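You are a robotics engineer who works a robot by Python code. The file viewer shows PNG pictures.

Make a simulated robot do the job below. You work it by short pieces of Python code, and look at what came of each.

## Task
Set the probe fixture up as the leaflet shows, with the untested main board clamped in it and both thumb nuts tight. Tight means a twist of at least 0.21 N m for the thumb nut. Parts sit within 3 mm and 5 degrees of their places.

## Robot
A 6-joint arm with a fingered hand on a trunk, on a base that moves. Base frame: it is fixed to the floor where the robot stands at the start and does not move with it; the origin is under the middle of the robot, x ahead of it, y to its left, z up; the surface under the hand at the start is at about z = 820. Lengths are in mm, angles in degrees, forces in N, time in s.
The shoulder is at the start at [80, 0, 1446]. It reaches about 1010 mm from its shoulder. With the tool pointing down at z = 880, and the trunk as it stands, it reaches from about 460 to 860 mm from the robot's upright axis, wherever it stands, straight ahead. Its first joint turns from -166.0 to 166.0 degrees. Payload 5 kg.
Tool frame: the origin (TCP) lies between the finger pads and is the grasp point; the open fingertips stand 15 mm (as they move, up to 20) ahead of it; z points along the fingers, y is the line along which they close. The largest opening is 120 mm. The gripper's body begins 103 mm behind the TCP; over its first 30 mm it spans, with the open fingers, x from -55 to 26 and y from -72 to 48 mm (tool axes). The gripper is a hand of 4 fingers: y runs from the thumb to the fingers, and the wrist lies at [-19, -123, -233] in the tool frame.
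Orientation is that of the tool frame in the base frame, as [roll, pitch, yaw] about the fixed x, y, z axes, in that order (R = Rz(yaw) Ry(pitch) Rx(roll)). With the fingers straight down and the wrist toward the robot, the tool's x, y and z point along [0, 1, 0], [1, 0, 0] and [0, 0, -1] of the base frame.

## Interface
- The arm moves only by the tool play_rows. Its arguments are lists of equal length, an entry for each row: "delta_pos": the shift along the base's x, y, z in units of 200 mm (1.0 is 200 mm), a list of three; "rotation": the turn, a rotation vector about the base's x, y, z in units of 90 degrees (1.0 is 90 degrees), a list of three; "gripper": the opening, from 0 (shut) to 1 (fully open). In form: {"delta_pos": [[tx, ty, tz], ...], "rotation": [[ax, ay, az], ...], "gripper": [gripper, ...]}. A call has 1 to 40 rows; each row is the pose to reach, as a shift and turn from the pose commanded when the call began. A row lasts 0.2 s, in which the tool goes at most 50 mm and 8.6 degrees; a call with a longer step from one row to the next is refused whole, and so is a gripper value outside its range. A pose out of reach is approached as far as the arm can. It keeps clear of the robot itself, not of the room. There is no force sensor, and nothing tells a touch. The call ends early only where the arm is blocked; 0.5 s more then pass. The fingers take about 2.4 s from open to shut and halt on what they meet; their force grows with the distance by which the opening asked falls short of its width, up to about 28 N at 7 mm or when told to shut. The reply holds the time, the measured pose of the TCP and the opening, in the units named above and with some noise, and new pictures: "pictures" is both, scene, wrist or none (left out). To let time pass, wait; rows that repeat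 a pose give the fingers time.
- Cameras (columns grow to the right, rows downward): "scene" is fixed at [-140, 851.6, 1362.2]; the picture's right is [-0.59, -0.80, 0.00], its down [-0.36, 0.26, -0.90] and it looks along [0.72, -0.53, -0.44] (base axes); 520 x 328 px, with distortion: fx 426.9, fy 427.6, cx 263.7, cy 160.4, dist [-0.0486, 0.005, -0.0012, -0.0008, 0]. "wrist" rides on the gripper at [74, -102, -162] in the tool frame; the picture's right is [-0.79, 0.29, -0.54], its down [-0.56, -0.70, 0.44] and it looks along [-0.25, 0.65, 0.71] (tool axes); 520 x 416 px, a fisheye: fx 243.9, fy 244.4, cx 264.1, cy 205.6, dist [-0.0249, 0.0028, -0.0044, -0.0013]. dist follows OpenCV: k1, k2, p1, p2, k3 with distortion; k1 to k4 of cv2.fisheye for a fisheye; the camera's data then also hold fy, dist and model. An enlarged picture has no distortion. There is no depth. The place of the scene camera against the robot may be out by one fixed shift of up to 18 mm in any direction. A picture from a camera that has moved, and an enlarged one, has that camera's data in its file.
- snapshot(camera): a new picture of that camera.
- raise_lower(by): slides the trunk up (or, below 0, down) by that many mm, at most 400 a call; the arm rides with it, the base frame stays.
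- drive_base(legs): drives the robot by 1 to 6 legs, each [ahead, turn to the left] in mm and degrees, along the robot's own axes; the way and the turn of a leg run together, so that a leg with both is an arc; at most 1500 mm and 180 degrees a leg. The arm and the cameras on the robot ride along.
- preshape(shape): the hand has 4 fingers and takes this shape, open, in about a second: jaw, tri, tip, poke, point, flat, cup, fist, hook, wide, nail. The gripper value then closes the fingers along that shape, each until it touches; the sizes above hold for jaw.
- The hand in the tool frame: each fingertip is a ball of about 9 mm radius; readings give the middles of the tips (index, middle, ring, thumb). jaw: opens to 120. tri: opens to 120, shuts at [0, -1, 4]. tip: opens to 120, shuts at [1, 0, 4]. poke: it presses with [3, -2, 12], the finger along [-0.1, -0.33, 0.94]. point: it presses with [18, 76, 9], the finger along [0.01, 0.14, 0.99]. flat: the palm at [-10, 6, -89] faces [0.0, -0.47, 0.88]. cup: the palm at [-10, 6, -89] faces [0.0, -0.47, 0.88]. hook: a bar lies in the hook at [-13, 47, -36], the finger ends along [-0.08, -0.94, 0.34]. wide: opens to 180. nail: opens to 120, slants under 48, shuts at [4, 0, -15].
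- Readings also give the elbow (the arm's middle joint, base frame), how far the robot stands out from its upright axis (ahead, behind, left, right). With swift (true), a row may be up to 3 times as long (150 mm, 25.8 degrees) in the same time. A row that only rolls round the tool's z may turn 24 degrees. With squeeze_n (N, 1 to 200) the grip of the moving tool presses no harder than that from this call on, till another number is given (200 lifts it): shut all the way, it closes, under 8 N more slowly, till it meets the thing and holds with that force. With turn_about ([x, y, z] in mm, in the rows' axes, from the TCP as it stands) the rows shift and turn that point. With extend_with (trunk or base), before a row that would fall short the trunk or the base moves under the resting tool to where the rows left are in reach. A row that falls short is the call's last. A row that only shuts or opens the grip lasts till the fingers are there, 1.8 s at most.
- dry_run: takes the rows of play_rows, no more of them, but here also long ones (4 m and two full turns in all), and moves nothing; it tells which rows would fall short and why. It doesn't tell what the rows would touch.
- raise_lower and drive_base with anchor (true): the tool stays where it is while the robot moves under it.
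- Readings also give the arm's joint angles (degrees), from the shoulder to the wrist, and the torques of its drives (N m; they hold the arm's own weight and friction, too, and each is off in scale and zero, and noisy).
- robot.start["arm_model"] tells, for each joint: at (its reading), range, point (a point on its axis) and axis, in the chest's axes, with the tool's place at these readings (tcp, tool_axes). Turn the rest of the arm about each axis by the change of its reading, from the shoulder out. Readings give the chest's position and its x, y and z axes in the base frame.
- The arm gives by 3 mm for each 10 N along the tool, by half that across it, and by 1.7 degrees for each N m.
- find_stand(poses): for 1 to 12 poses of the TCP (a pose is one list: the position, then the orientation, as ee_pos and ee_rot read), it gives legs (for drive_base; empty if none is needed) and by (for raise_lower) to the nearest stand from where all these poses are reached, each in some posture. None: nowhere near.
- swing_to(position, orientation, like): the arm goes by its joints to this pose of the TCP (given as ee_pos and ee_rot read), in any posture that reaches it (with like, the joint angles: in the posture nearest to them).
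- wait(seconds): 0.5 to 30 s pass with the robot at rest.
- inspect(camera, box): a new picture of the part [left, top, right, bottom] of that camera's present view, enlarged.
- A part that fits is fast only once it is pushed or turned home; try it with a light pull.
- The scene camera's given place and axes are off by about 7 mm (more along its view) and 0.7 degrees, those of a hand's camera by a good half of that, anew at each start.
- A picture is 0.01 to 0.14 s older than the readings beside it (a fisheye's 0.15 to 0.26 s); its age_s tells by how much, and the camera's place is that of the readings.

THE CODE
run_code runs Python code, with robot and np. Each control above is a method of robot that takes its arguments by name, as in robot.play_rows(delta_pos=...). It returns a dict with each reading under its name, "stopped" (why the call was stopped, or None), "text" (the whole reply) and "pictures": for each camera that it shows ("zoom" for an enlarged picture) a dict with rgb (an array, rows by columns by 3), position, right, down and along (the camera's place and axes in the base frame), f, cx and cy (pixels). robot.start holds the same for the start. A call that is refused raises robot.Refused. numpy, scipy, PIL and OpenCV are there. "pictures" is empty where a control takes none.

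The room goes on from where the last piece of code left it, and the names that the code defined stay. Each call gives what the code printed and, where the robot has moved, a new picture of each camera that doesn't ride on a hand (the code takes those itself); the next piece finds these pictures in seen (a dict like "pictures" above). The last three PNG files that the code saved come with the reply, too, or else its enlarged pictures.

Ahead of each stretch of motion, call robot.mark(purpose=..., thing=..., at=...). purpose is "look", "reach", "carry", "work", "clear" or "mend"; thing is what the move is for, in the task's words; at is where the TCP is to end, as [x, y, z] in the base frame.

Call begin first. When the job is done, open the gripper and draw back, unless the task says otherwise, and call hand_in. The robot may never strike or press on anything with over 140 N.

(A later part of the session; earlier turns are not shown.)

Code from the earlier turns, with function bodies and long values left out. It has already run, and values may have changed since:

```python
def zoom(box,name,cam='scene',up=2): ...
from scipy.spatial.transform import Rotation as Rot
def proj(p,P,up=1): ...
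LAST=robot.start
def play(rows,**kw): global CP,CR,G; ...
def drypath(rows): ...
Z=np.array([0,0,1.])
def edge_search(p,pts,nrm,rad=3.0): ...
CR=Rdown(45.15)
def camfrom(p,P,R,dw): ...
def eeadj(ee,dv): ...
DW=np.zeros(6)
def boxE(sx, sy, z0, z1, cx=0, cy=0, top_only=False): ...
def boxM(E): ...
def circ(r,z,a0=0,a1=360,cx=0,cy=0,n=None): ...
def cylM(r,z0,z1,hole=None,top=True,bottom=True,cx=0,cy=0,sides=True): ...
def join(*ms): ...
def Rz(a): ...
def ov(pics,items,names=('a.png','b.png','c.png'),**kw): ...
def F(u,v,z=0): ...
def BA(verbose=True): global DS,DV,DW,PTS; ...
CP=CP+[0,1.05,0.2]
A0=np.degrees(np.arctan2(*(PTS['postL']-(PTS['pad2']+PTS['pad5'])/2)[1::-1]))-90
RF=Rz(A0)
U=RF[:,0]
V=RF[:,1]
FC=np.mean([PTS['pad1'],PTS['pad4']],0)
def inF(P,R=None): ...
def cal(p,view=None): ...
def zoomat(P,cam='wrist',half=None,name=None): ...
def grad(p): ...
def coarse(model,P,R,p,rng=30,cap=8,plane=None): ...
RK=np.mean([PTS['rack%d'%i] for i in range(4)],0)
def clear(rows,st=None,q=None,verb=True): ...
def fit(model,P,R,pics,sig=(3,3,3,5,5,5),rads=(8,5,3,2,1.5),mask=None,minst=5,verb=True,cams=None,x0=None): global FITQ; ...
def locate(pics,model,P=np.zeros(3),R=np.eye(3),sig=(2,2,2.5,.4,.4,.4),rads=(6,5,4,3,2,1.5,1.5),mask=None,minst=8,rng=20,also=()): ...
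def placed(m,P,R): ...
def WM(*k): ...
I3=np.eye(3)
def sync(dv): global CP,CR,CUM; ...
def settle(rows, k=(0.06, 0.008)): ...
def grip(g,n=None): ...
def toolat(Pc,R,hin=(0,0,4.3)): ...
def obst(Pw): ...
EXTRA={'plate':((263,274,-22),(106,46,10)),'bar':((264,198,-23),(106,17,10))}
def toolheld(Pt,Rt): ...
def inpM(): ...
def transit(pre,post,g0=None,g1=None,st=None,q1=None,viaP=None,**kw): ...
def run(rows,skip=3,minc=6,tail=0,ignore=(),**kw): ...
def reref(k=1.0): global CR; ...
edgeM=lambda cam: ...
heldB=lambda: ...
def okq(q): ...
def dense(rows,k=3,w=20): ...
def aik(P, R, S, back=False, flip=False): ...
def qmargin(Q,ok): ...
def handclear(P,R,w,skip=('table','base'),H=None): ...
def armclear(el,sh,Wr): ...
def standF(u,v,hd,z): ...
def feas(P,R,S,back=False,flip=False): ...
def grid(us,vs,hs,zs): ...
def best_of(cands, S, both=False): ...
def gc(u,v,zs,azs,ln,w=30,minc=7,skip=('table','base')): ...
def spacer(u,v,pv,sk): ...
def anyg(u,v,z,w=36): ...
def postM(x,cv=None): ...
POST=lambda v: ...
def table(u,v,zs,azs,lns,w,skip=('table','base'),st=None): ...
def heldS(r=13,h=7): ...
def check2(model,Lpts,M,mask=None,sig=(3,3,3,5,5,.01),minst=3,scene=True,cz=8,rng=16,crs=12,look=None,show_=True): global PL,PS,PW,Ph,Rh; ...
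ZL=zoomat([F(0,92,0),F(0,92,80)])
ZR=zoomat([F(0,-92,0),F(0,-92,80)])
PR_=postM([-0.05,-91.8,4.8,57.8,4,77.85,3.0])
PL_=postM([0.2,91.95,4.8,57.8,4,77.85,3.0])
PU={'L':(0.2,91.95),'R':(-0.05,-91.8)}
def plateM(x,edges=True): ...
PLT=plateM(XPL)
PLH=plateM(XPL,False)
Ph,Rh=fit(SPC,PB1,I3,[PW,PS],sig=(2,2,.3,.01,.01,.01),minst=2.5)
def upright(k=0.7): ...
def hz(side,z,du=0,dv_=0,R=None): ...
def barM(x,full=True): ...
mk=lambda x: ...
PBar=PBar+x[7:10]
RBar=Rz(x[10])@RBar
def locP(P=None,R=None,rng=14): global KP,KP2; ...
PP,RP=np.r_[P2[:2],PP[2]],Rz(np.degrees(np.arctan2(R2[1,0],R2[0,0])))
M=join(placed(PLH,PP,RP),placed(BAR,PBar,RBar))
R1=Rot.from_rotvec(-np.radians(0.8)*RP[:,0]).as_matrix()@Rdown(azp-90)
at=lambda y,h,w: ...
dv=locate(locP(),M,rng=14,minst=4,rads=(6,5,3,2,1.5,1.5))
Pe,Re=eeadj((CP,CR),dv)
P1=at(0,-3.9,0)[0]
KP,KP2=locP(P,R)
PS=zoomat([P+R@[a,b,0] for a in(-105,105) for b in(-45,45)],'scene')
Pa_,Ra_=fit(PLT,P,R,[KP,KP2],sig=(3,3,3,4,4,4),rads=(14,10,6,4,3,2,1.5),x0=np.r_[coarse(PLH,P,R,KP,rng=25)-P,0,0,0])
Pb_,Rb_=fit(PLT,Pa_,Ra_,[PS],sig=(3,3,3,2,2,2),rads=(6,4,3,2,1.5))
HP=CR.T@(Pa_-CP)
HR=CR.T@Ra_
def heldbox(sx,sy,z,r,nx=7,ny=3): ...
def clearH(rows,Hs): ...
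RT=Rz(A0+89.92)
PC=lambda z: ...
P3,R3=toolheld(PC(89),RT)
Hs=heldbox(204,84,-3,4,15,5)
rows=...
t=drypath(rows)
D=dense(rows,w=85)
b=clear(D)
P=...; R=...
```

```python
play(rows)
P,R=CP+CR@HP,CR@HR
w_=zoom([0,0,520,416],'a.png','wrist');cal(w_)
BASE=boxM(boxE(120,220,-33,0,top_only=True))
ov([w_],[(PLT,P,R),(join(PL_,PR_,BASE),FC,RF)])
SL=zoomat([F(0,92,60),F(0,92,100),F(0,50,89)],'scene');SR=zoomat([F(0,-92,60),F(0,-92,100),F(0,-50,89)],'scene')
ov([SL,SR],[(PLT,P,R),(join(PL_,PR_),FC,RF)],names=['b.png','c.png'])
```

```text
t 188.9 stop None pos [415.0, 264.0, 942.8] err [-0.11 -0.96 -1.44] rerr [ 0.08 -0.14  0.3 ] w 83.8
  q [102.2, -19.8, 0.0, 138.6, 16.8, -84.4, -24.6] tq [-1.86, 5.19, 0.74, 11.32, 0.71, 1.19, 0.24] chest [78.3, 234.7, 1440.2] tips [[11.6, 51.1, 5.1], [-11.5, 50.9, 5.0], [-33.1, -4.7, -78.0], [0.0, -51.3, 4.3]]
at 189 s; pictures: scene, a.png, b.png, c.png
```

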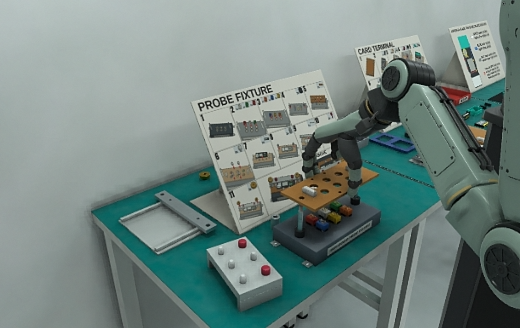

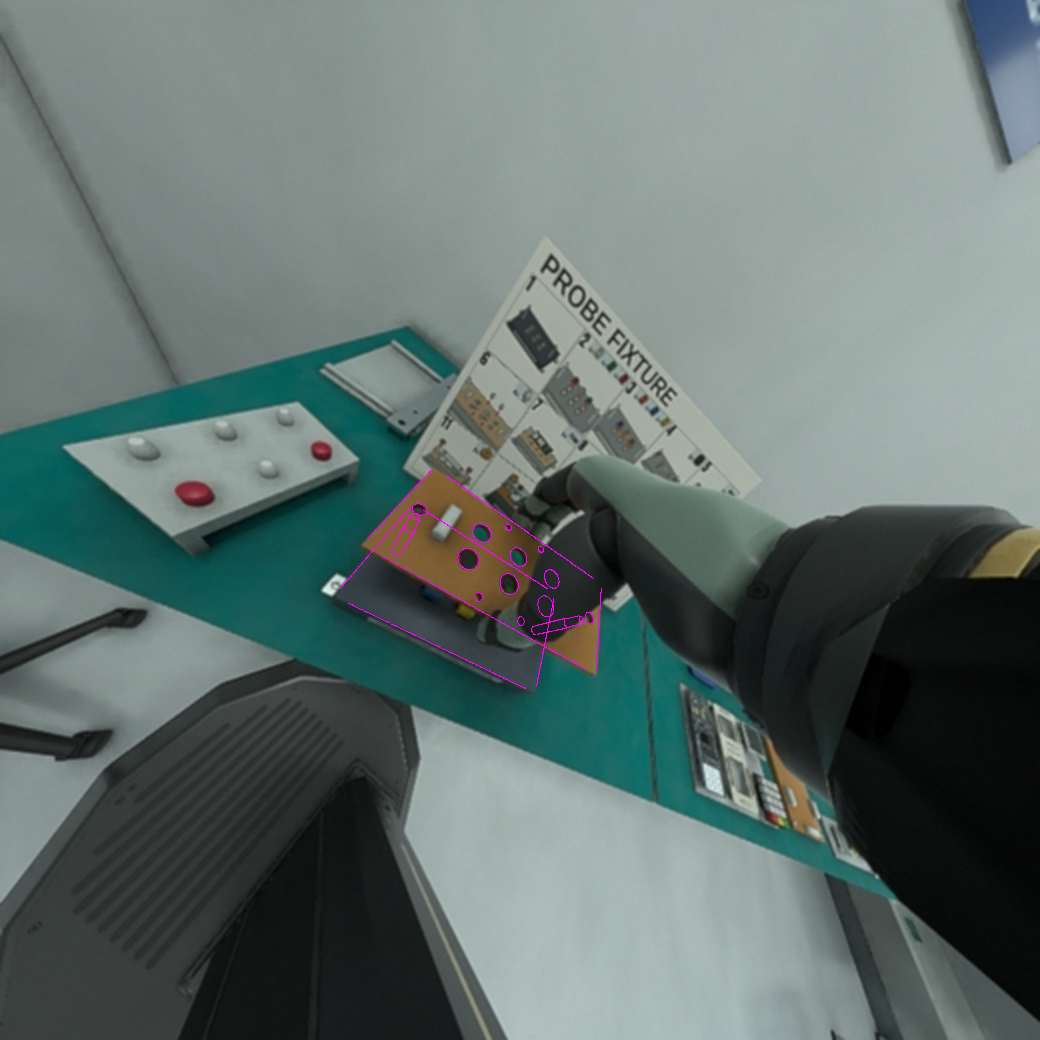

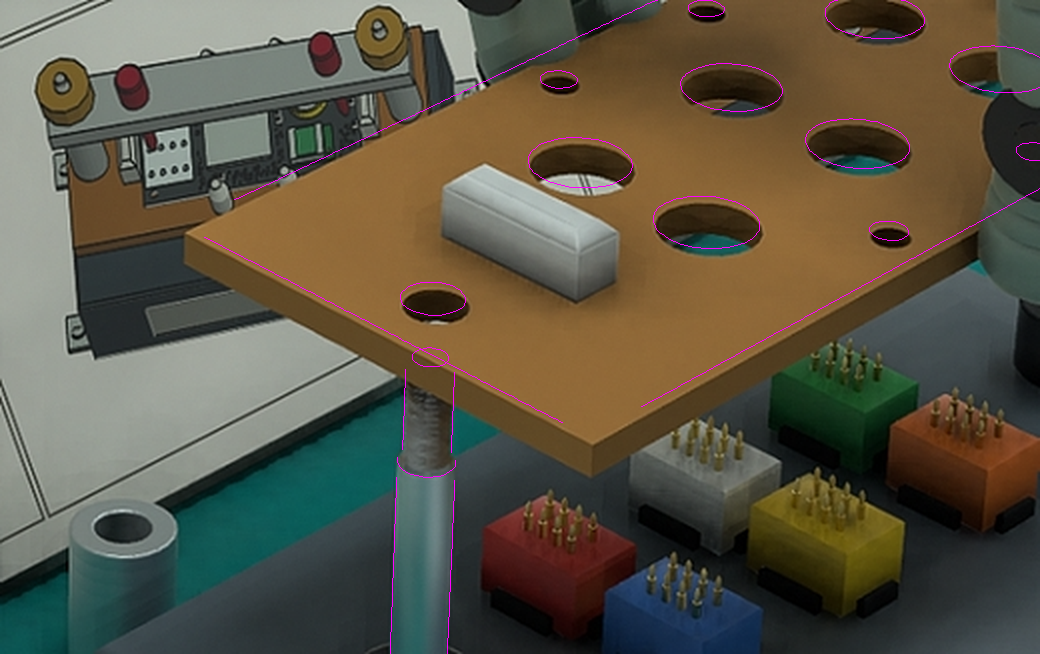

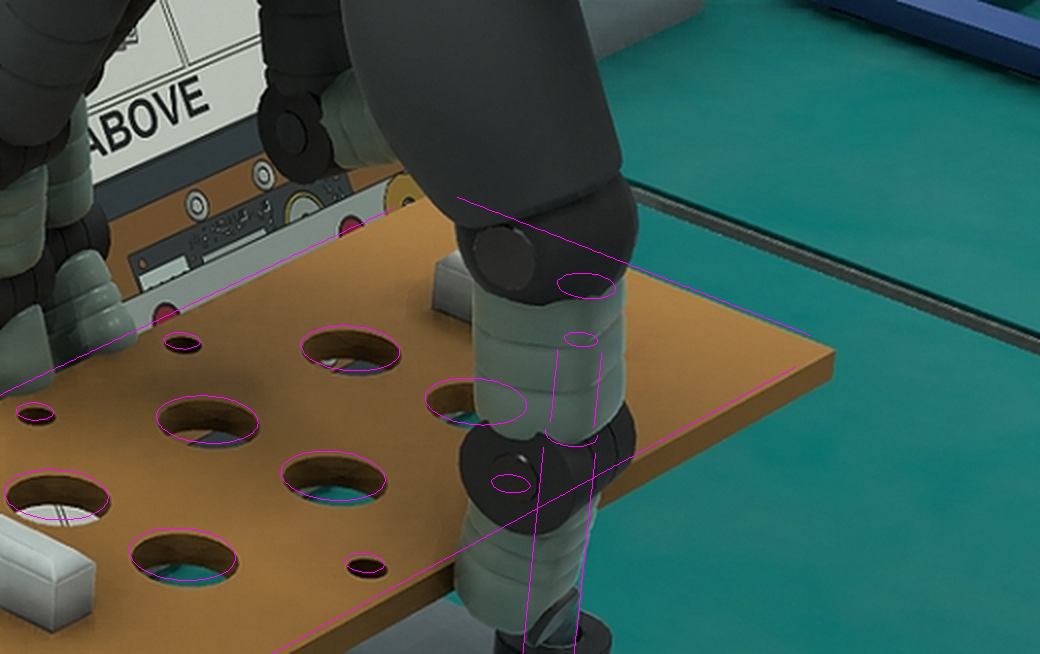

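```python
def px(P,R,x): return P+x[:3],Rot.from_rotvec(np.radians(x[3:6])).as_matrix()@R
def gfit(terms,x0,sig,rads=(6,4,3,2,1.5),minst=4,prior=None):
    # terms: (pic, camfn(x), model, posefn(x), weight)
    global FITQ,GH
    x=np.array(x0,float);sig=np.array(sig,float);n_=len(x);prior=np.zeros(n_) if prior is None else np.array(prior,float)
    for rad in rads:
        D=[]
        for p,cf,model,pf,wt in terms:
            q=cf(x);Pc,Rc=pf(x);Ls=model(Rc.T@(q['position']-Pc));Mm=np.vstack(Ls);uv=[proj(q,L@Rc.T+Pc) for L in Ls];t=np.vstack([np.gradient(u,axis=0) for u in uv]);uv=np.vstack(uv)
            t/=np.linalg.norm(t,axis=1)[:,None]+1e-9;n=np.c_[-t[:,1],t[:,0]];H,Wd=p['rgb'].shape[:2]
            ins=(uv[:,0]>3)&(uv[:,1]>3)&(uv[:,0]<Wd-4)&(uv[:,1]<H-4)&(((Mm@Rc.T+Pc)-q['position'])@q['along']>20);Mm,uv,n=Mm[ins],uv[ins],n[ins]
            if len(Mm)==0: continue
            e,st=edge_search(p,uv,n,rad);ok=st>minst;gx,gy=grad(p);ix=np.clip(np.rint(e).astype(int),0,[Wd-1,H-1]);a=gx[ix[:,1],ix[:,0]];b=gy[ix[:,1],ix[:,0]]
            ok&=np.linalg.norm(a*n[:,:1]+b*n[:,1:],axis=1)>2*np.linalg.norm(-a*n[:,1:]+b*n[:,:1],axis=1)
            if ok.sum(): D.append((cf,pf,Mm[ok],e[ok],n[ok],wt*np.sqrt(np.minimum(st[ok],25)/25)))
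        def res(x):
            o=[]
            for cf,pf,Mm,e,n,w in D: Pc,Rc=pf(x);o.append(w*np.sum((proj(cf(x),Mm@Rc.T+Pc)-e)*n,1))
            return np.concatenate(o)
        for k in range(3):
            r0=res(x);J=np.array([(res(x+1e-3*np.eye(n_)[i])-r0)/1e-3 for i in range(n_)]).T;c=max(0.6,rad/3);w=1/(1+(r0/c)**2)**2/4
            GH=J.T@(J*w[:,None])+np.diag(1/sig**2);x=x-np.linalg.solve(GH,J.T@(w*r0)+(x-prior)/sig**2)
    r0=res(x);FITQ='sd %s n %s inl %.2f'%(np.sqrt(np.diag(np.linalg.inv(GH))).round(2),[len(d[2]) for d in D],np.mean(np.abs(r0)<0.8));return x
def joint(model,M,wh,ww,sh,hsig=(2,2,2,2,2,2),tsig=(2,2,2,.4,.4,.4),rads=(8,6,4,3,2,1.5),minst=4,x0=None,P0=None):
    # wh: wrist pics for the held part, ww: wrist pics for the room (model M in world axes), sh: scene pics for the held part
    global Ph,Rh
    ee=(CP.copy(),CR.copy()) if P0 is None else P0
    cw=lambda p:(lambda x:camfrom(p,*px(*ee,x),DW))
    def hp(x):
        Pe,Re=px(*ee,x);Pi,Ri=px(HP,HR,x[6:]);return Pe+Re@Pi,Re@Ri
    terms=[(p,cw(p),model,hp,1) for p in wh]+[(p,cw(p),M,lambda x:(np.zeros(3),I3),1) for p in ww]+[(p,(lambda q:(lambda x:q))(cal(p)),model,hp,1) for p in sh]
    x=gfit(terms,np.zeros(12) if x0 is None else x0,list(tsig)+list(hsig),rads,minst);Ph,Rh=hp(x)
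    for p in list(wh)+list(ww): p['ee']=ee;p['dv']=x[:6]
    print('tool',x[:6].round(2),'in hand',x[6:].round(2),FITQ);print('seen',inF(Ph,Rh));return x[:6]
def adopt(dv):
    global HP,HR
    sync(dv);HP=CR.T@(Ph-CP);HR=CR.T@Rh
WB=join(placed(BASE,FC,RF),WM('rack'),placed(inpM(),FC,RF))
def lookplate(first=False):
    global KP,KP2,SL,SR,WA,WR
    P,R=CP+CR@HP,CR@HR;z=P[2]-FC[2]
    KP=zoomat([P+R@[a,b,0] for a in(-25,25) for b in(-45,45)]);KP2=zoomat([P+R@[a,b,0] for a in(50,105) for b in(-45,45)])
    WA=zoomat([F(-60,110),F(-60,0),F(-10,110)]);WA2=zoomat([F(-60,-110),F(-60,0),F(-20,-110)]);WR=zoomat([PTS['rack%d'%i] for i in range(4)])
    SL=zoomat([F(0,92,z-25),F(0,92,z+10),F(0,50,z)],'scene');SR=zoomat([F(0,-92,z-25),F(0,-92,z+10),F(0,-50,z)],'scene')
    dv=joint(PLT,WB,[KP,KP2],[WA,WA2,WR],[SL,SR],hsig=(1,1,1,1,1,1))
    for s,k in((1,'L'),(-1,'R')): print(k,(RF.T@(Ph+Rh@[91.9*s,0,-3]-FC)-[*PU[k],0]).round(2))
    ov([SL,KP2,WA],[(PLT,Ph,Rh),(join(PL_,PR_,BASE),FC,RF)]);return dv
dv=lookplate()
```

```text
tool [ 0.01 -0.59 -0.37 -0.33 -0.    0.09] in hand [-0.    0.12  0.97 -0.25  0.17 -0.05] sd [0.1  0.12 0.1  0.05 0.06 0.03 0.03 0.05 0.08 0.06 0.06 0.04] n [549, 509, 223, 237, 216, 884, 829] inl 0.96
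seen uvz [ 0.16 -0.53 87.67] rot [-0.3  -0.05 90.07]
L [-0.15 -0.59 84.41]
R [ 0.33 -0.64 84.93]
at 189 s; pictures: a.png, b.png, c.png
```

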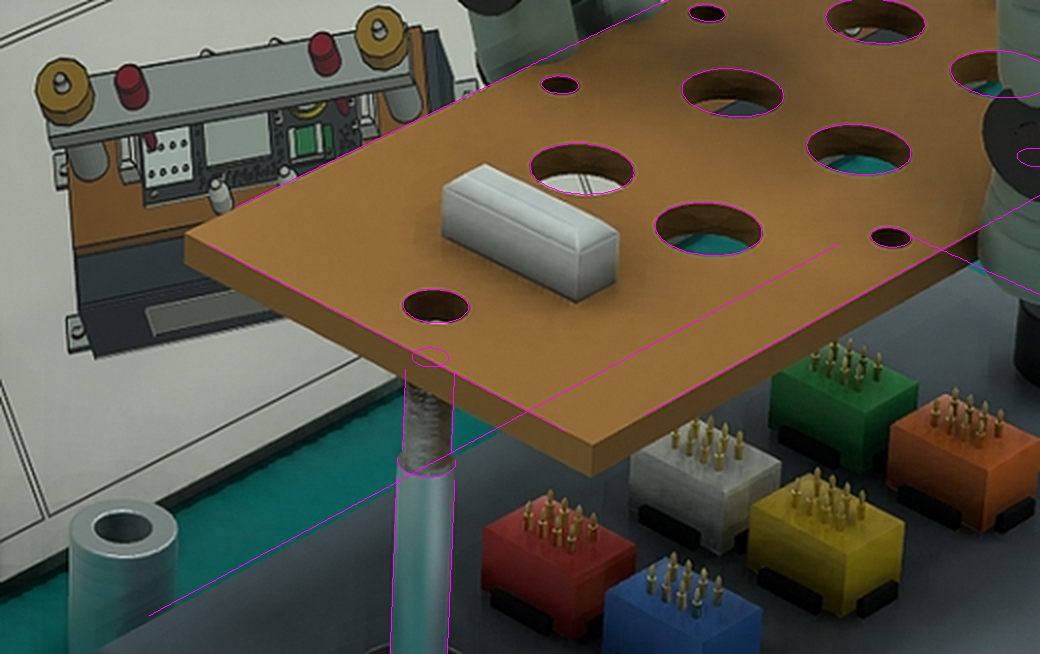

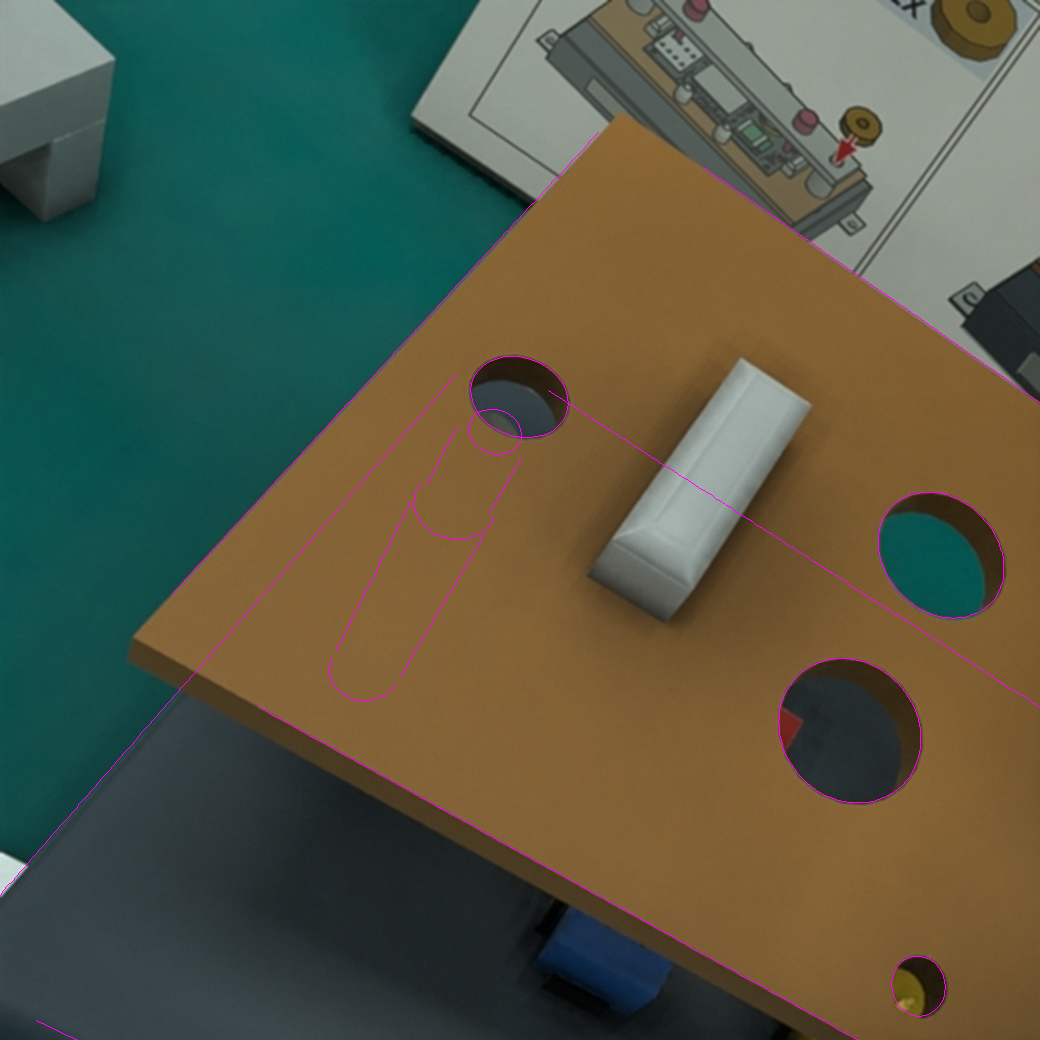

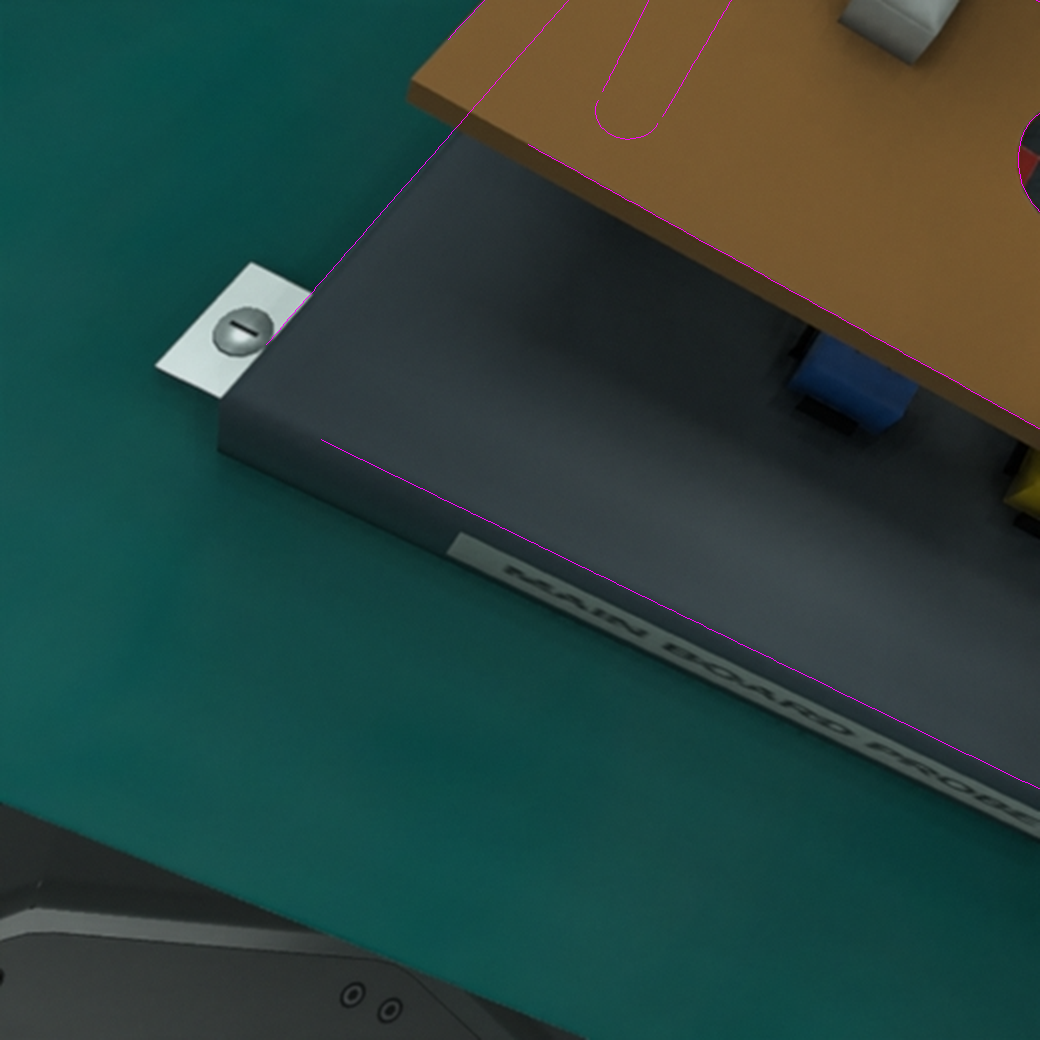

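```python
adopt(dv)
def pz(z,du=0,dv_=0): return toolheld(PC(z)+du*U+dv_*V,RT)+(0,)
play(settle([pz(z,0,-0.3) for z in(86,83,79,73,68,66)]))
WB=join(placed(BASE,FC,RF),WM('rack'),placed(inpM(),FC,RF),lambda cam:[circ(3,77.85,cx=PU['L'][0],cy=PU['L'][1])@RF.T+FC])
dv=lookplate()
```

```text
t 190.6 stop None pos [415.0, 263.4, 920.5] err [-0.01 -1.26 -1.71] rerr [ 0.54  0.05 -0.15] w 83.8
  q [102.0, -20.9, 0.0, 135.7, 16.6, -80.9, -24.9] tq [-1.83, 4.91, 0.72, 11.83, 0.77, 1.23, 0.15] chest [78.3, 234.8, 1440.2] tips [[11.6, 51.1, 5.1], [-11.5, 50.9, 5.0], [-33.1, -4.7, -78.0], [0.0, -51.3, 4.3]]
tool [-0.79  0.79  0.72  0.12  0.34 -0.35] in hand [-0.06  0.02  0.11 -0.07  0.14 -0.03] sd [0.11 0.14 0.12 0.05 0.08 0.04 0.03 0.06 0.09 0.07 0.07 0.04] n [551, 493, 192, 191, 654, 878, 812] inl 0.96
seen uvz [-0.62  0.58 66.6 ] rot [ 0.43 -0.03 89.6 ]
L [-0.18  0.54 64.07]
R [-1.23  0.5  63.14]
at 191 s; pictures: scene, a.png, b.png, c.png
```

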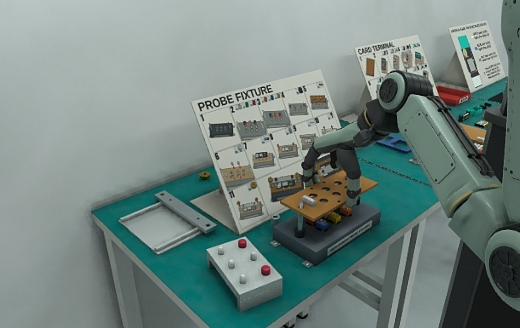

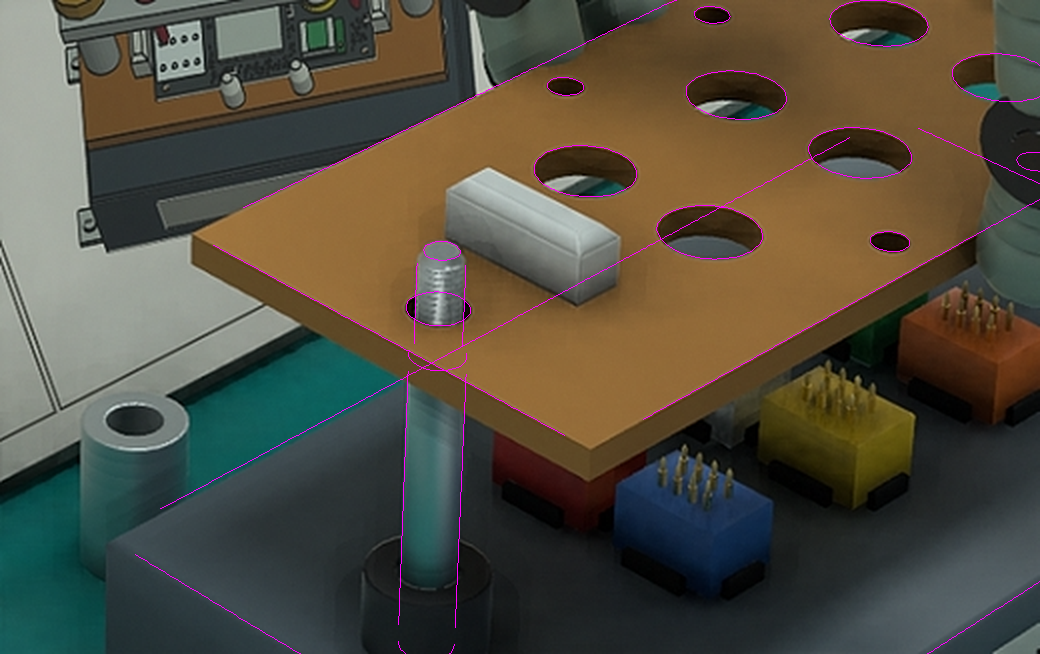

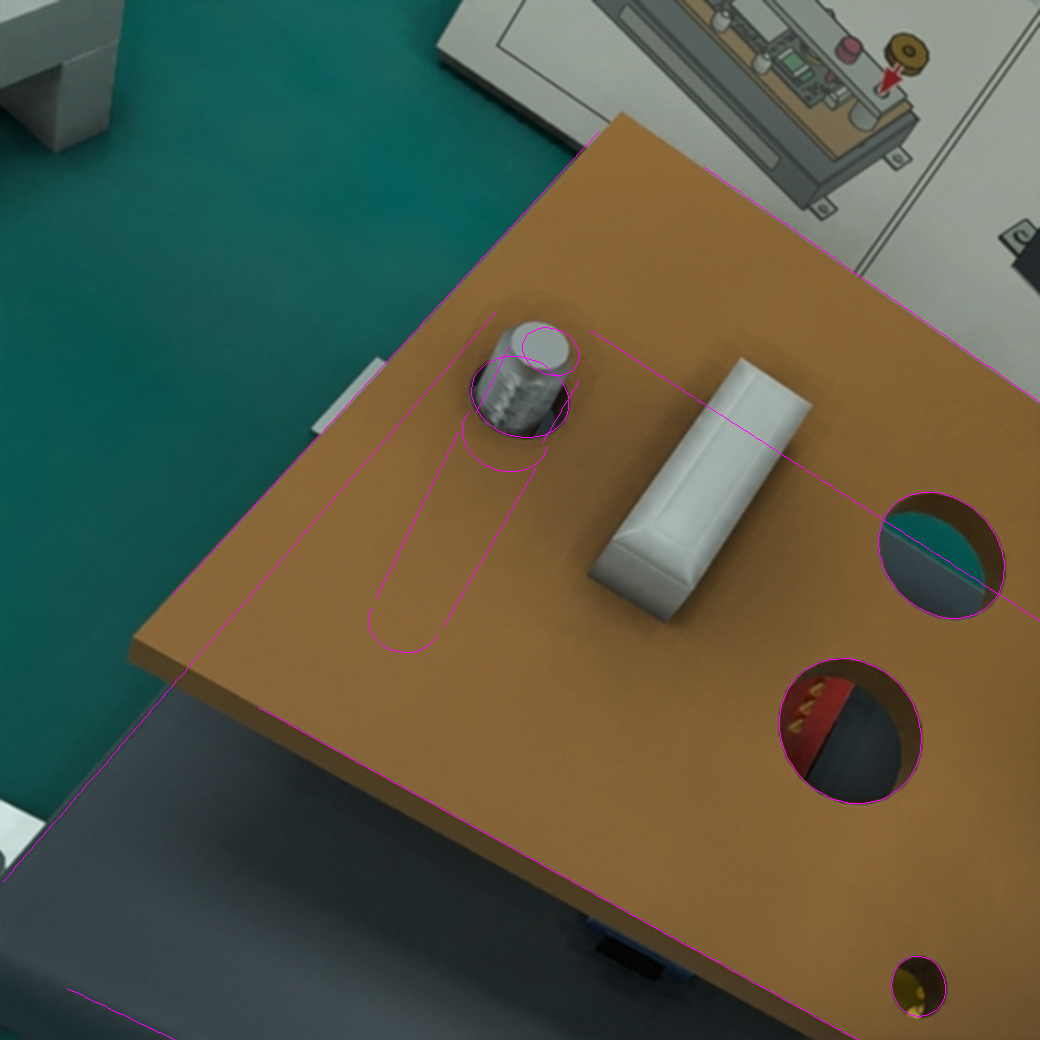

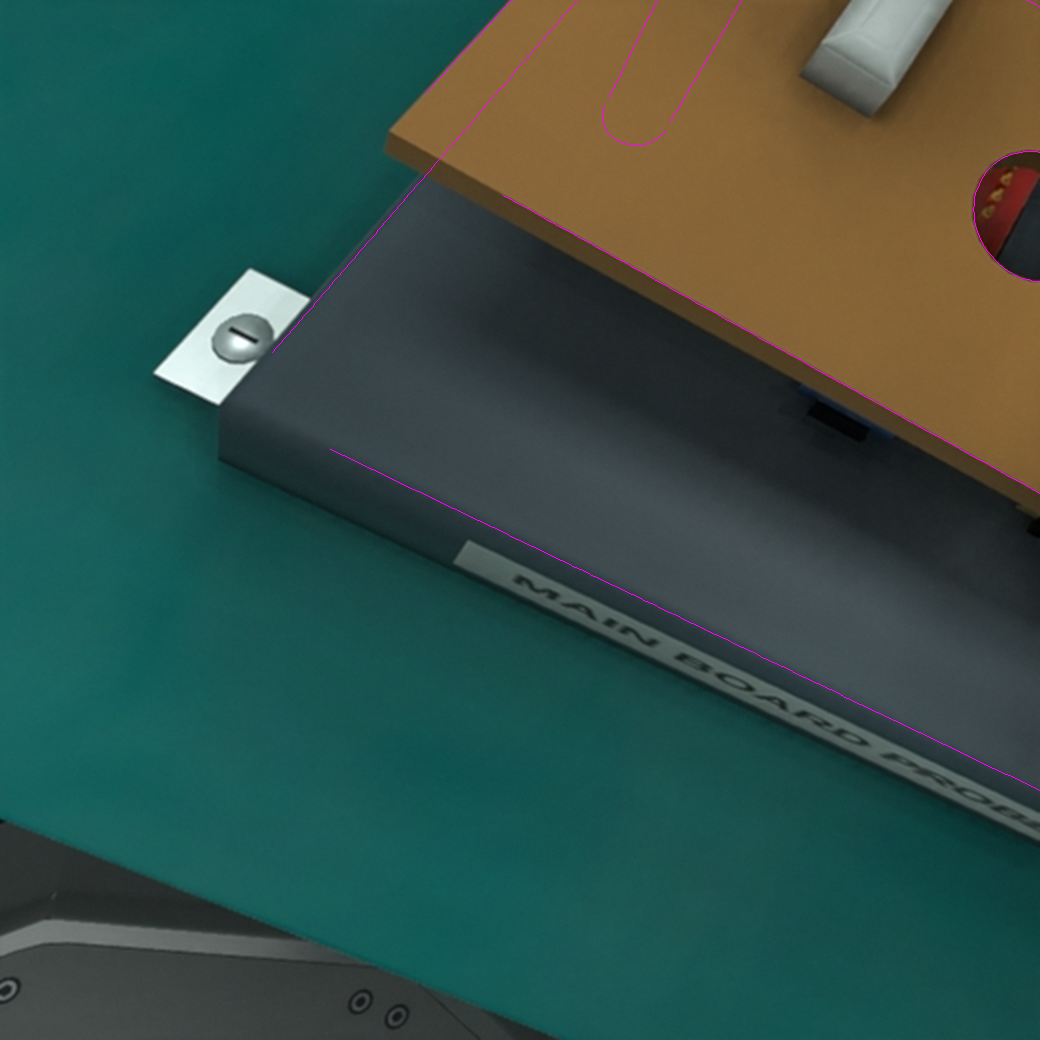

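```python
def ptop(k,z0): 
    c=cylM(4,z0,76.3,top=False,bottom=False,cx=PU[k][0],cy=PU[k][1]);t=circ(3.05,77.85,cx=PU[k][0],cy=PU[k][1]);return lambda cam:c(cam)+[t]
def lookplate2(model=None,hsig=(1,1,1,1,1,1)):
    global KP,KP2,SL,SR,ZL,ZR
    model=model or PLT;P,R=CP+CR@HP,CR@HR;z=P[2]-FC[2]
    KP=zoomat([P+R@[a,b,0] for a in(-25,25) for b in(-45,45)]);KP2=zoomat([P+R@[a,b,0] for a in(50,105) for b in(-45,45)])
    ZL=zoomat([F(0,92,z),F(0,92,78)]);ZR=zoomat([F(0,-92,z),F(0,-92,78)]);WA=zoomat([F(-60,110),F(-60,0),F(-10,110)]);WA2=zoomat([F(-60,-110),F(-60,0),F(-20,-110)])
    SL=zoomat([F(0,92,z-25),F(0,92,z+10),F(0,50,z)],'scene');SR=zoomat([F(0,-92,z-25),F(0,-92,z+10),F(0,-50,z)],'scene')
    M=placed(join(ptop('L',z+2),ptop('R',z+2),inpM()),FC,RF)
    dv=joint(model,M,[KP,KP2,ZL],[ZL,ZR,WA,WA2],[SL,SR],hsig=hsig,rads=(10,8,6,4,3,2,1.5))
    for s,k in((1,'L'),(-1,'R')): print(k,(RF.T@(Ph+Rh@[91.9*s,0,-3]-FC)-[*PU[k],0]).round(2))
    ov([SR,ZL,ZR],[(model,Ph,Rh),(M,np.zeros(3),I3)]);return dv
dv=lookplate2()
```

```text
tool [ 0.36 -0.2  -0.49  0.48  0.12 -0.23] in hand [-0.03 -0.19 -0.33  0.1  -0.25  0.12] sd [0.07 0.06 0.09 0.08 0.07 0.05 0.02 0.05 0.09 0.06 0.07 0.04] n [553, 496, 156, 40, 38, 38, 4, 878, 815] inl 0.97
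seen uvz [ 0.21 -0.48 65.83] rot [ 0.32 -0.06 89.56]
L [ 0.7  -0.52 63.22]
R [-0.45 -0.56 62.44]
at 191 s; pictures: a.png, b.png, c.png
```

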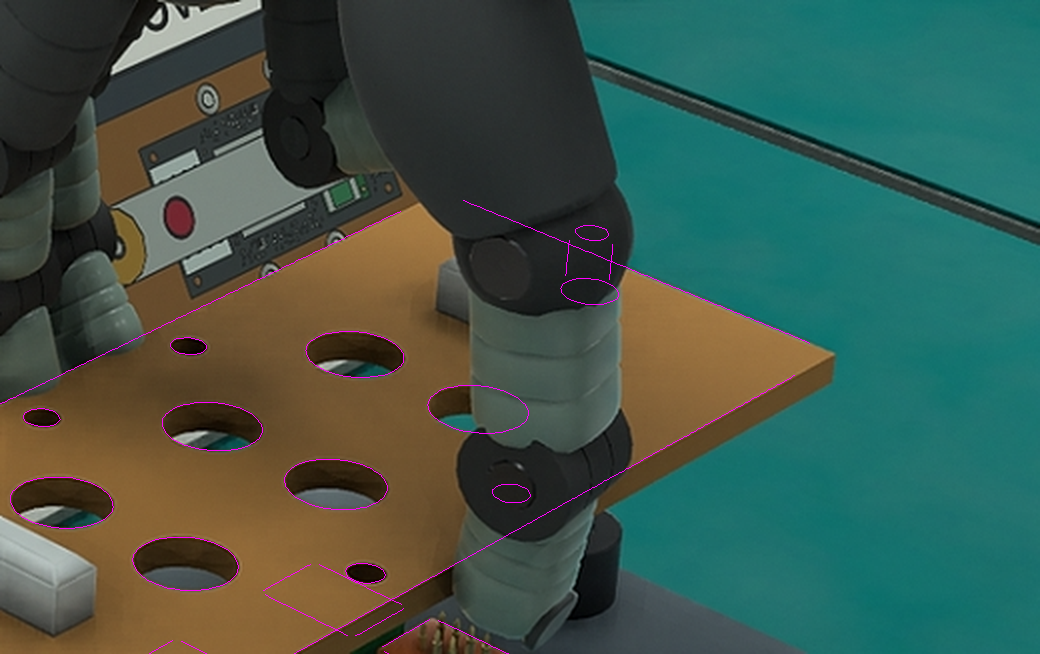

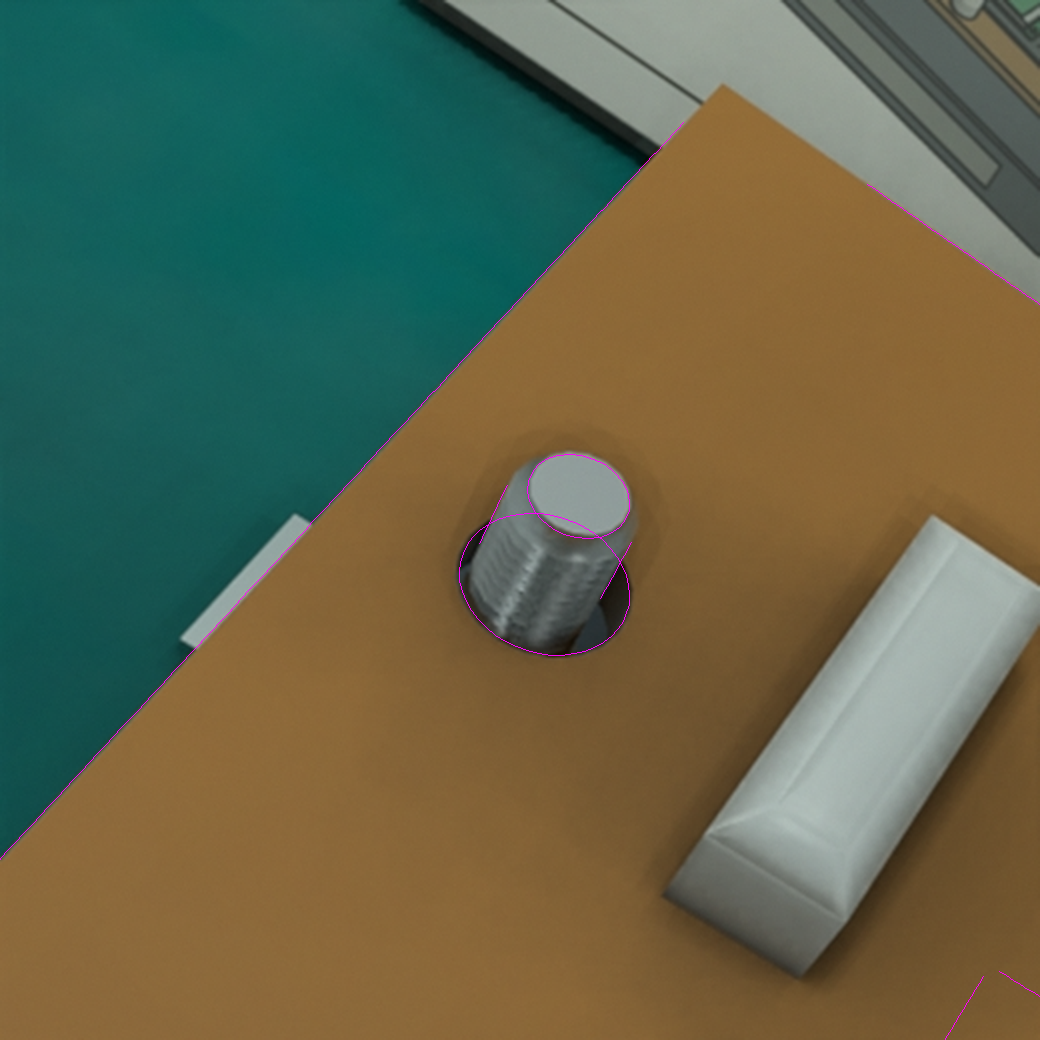

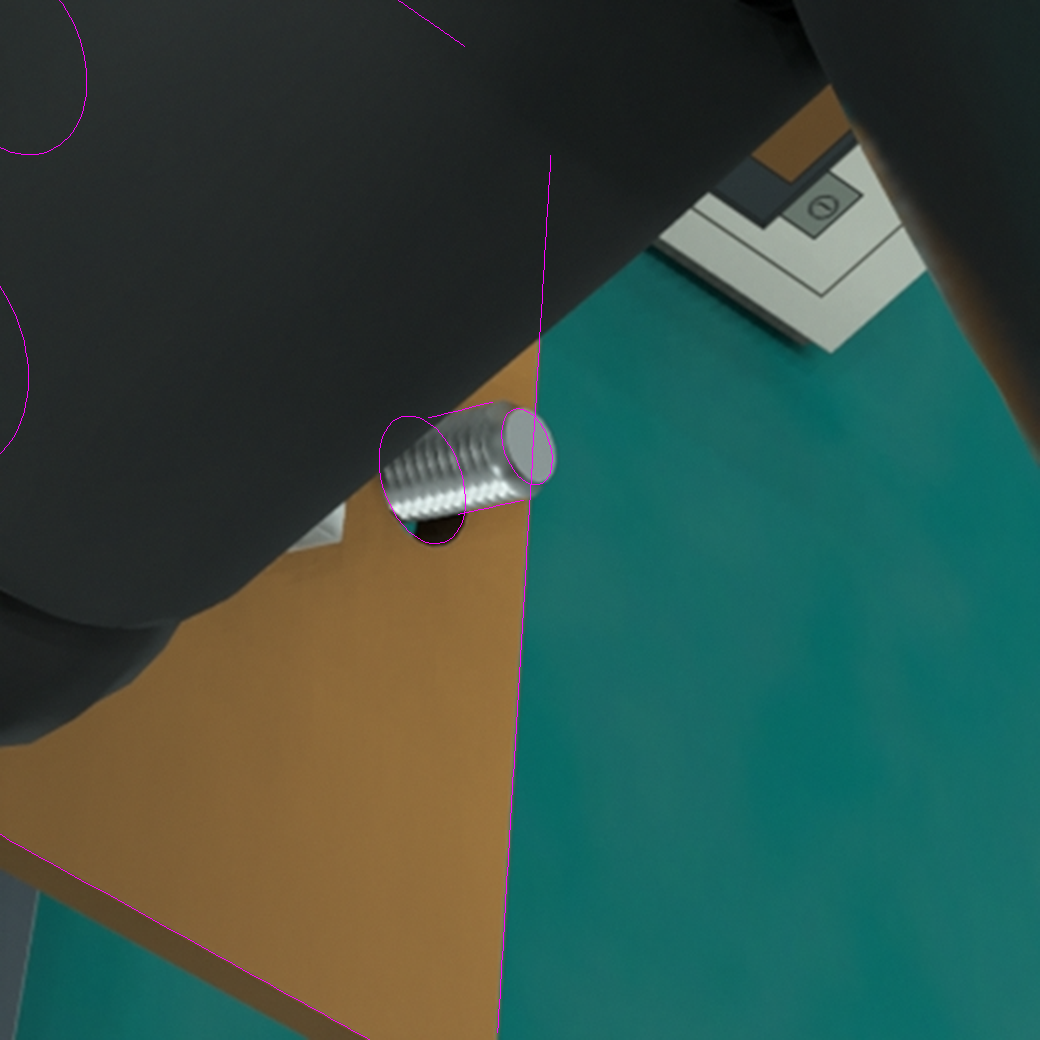

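```python
adopt(dv)
play(settle([pz(z) for z in(65.5,64.5,63,61,59.5)]))
dv=lookplate2(hsig=(1,1,2,2,2,1))
```

```text
t 192.1 stop None pos [414.2, 265.2, 916.0] err [-0.97  0.2   0.62] rerr [ 0.12 -0.29  0.23] w 83.8
  q [102.0, -21.5, 0.0, 134.8, 16.9, -79.2, -26.0] tq [-2.03, 4.78, 0.84, 11.67, 0.81, 1.17, 0.2] chest [78.3, 234.7, 1440.2] tips [[11.6, 51.1, 5.1], [-11.5, 50.9, 5.0], [-33.1, -4.7, -78.0], [0.0, -51.3, 4.3]]
tool [ 0.36 -0.29 -0.13 -0.02 -0.23  0.16] in hand [ 0.04  0.   -0.03  0.03 -0.07  0.02] sd [0.06 0.04 0.08 0.06 0.08 0.04 0.02 0.05 0.07 0.07 0.06 0.03] n [549, 496, 159, 63, 60, 21, 8, 855, 812] inl 0.98
seen uvz [ 0.41 -0.21 59.4 ] rot [-0.25 -0.06 90.07]
L [ 0.11 -0.27 56.2 ]
R [ 0.57 -0.32 56.59]
at 192 s; pictures: scene, a.png, b.png, c.png
```

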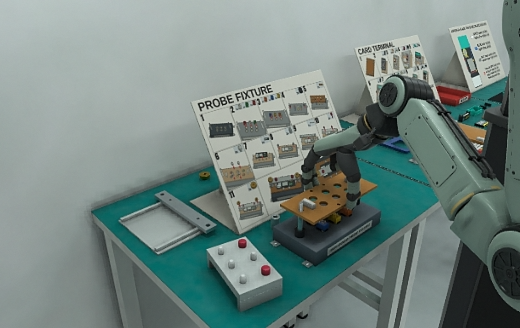

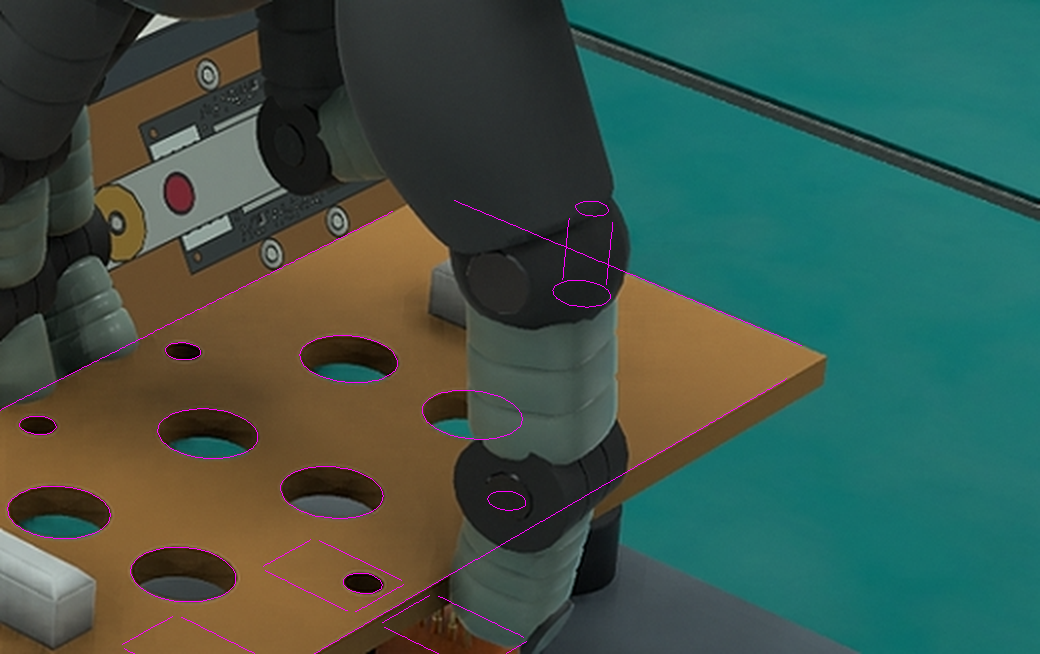

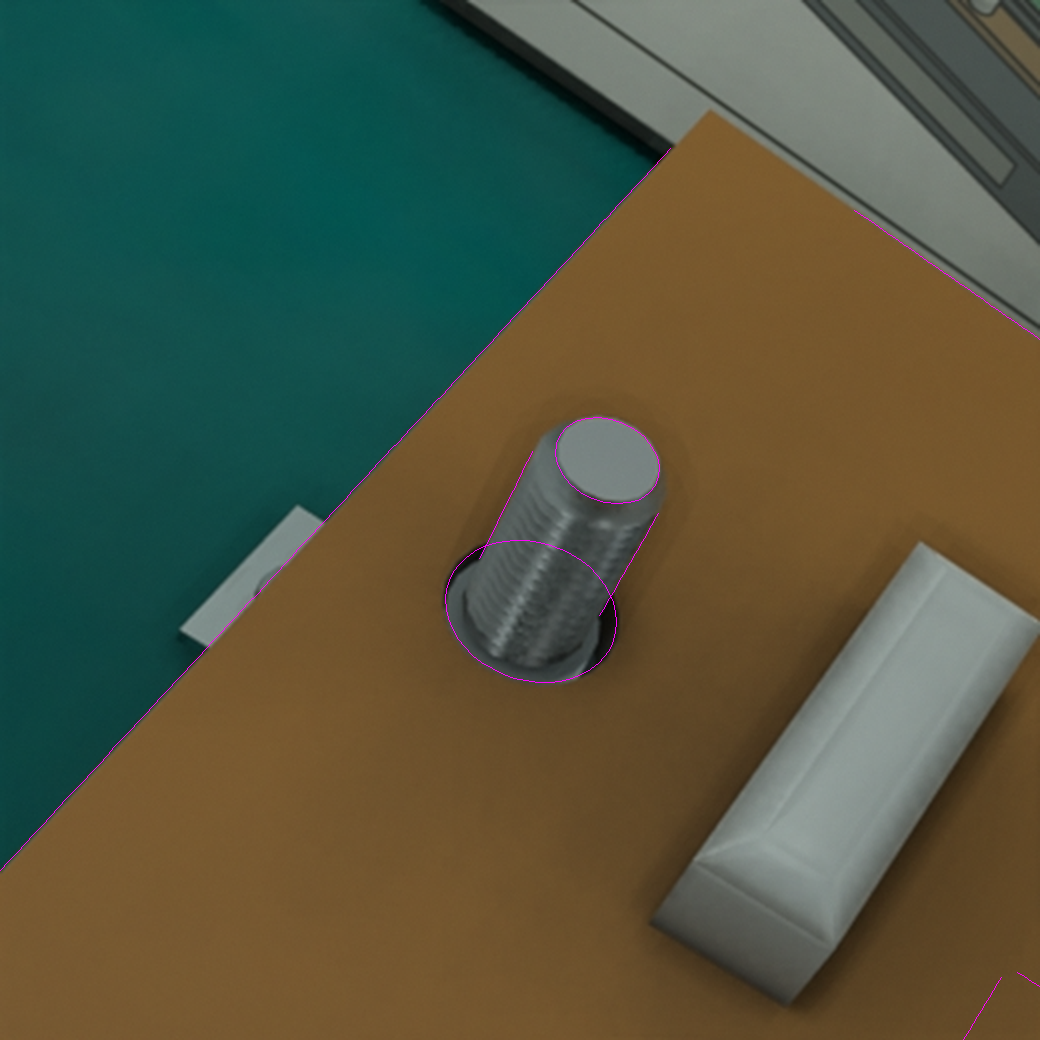

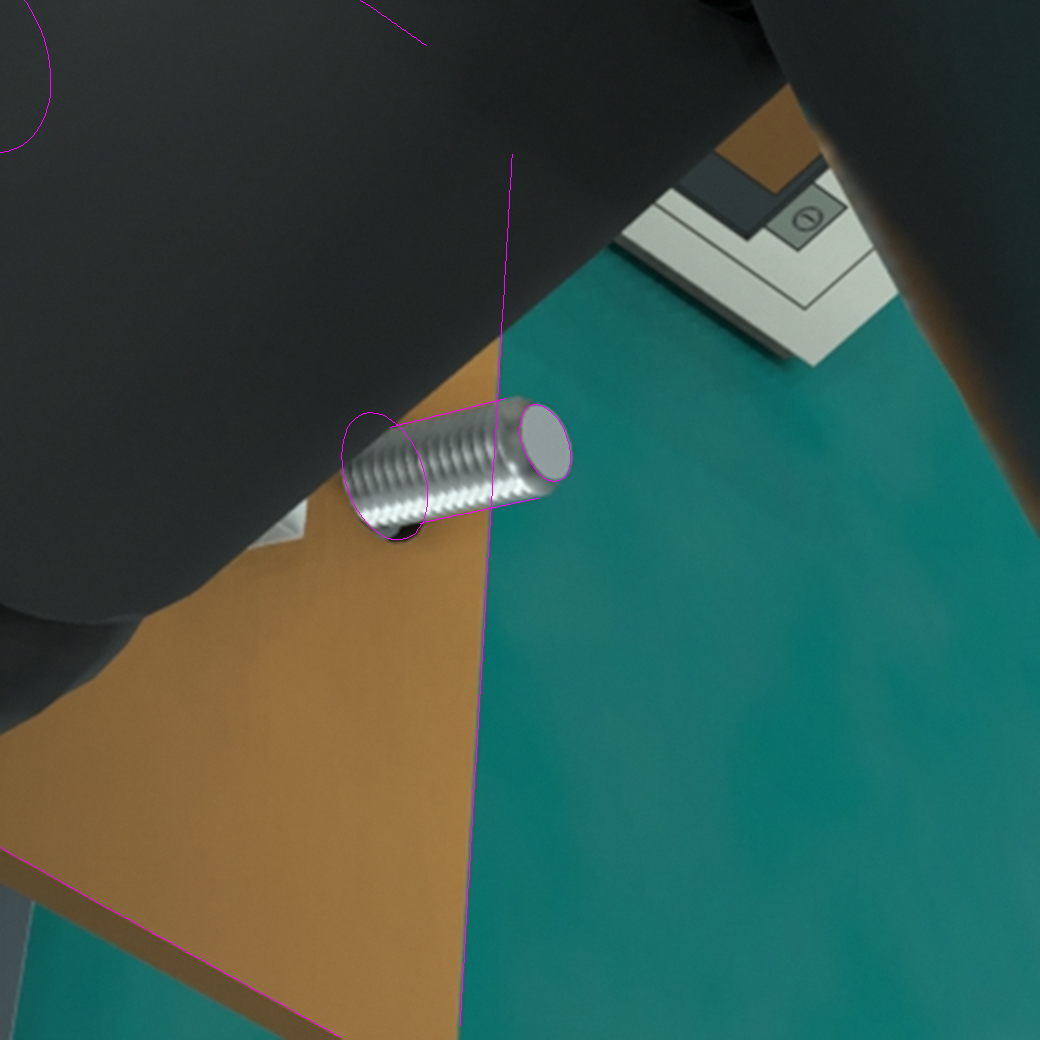

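```python
z0=Ph[2]-FC[2];adopt(dv)
play(settle([(CP+(z-z0)*Z-min(1,(z0-z)/10)*(0.2*U-0.1*V),CR,0) for z in(55,47,38,30,24,21.5,20.4)]))
dv=lookplate2(hsig=(1,1,2,2,2,1))
```

```text
t 194.2 stop None pos [413.2, 265.2, 876.9] err [-2.12  0.41  0.65] rerr [0.14 0.04 0.07] w 83.8
  q [102.0, -23.1, 0.0, 129.2, 17.4, -72.3, -28.2] tq [-1.64, 4.37, 0.7, 11.99, 0.9, 1.12, 0.14] chest [78.3, 234.8, 1440.2] tips [[10.8, 50.6, 4.2], [-11.5, 50.9, 5.0], [-33.1, -4.7, -78.0], [0.0, -51.3, 4.3]]
tool [-0.33 -0.41 -0.23 -0.08  0.04 -0.04] in hand [-0.    0.13  0.2  -0.17  0.12  0.05] sd [0.06 0.04 0.08 0.08 0.07 0.04 0.02 0.05 0.09 0.06 0.07 0.04] n [546, 492, 152, 67, 121, 29, 28, 815, 788] inl 0.97
seen uvz [-0.03 -0.49 19.98] rot [-0.31 -0.2  89.98]
L [-0.19 -0.55 16.87]
R [ 0.01 -0.6  17.09]
at 194 s; pictures: scene, a.png, b.png, c.png
```

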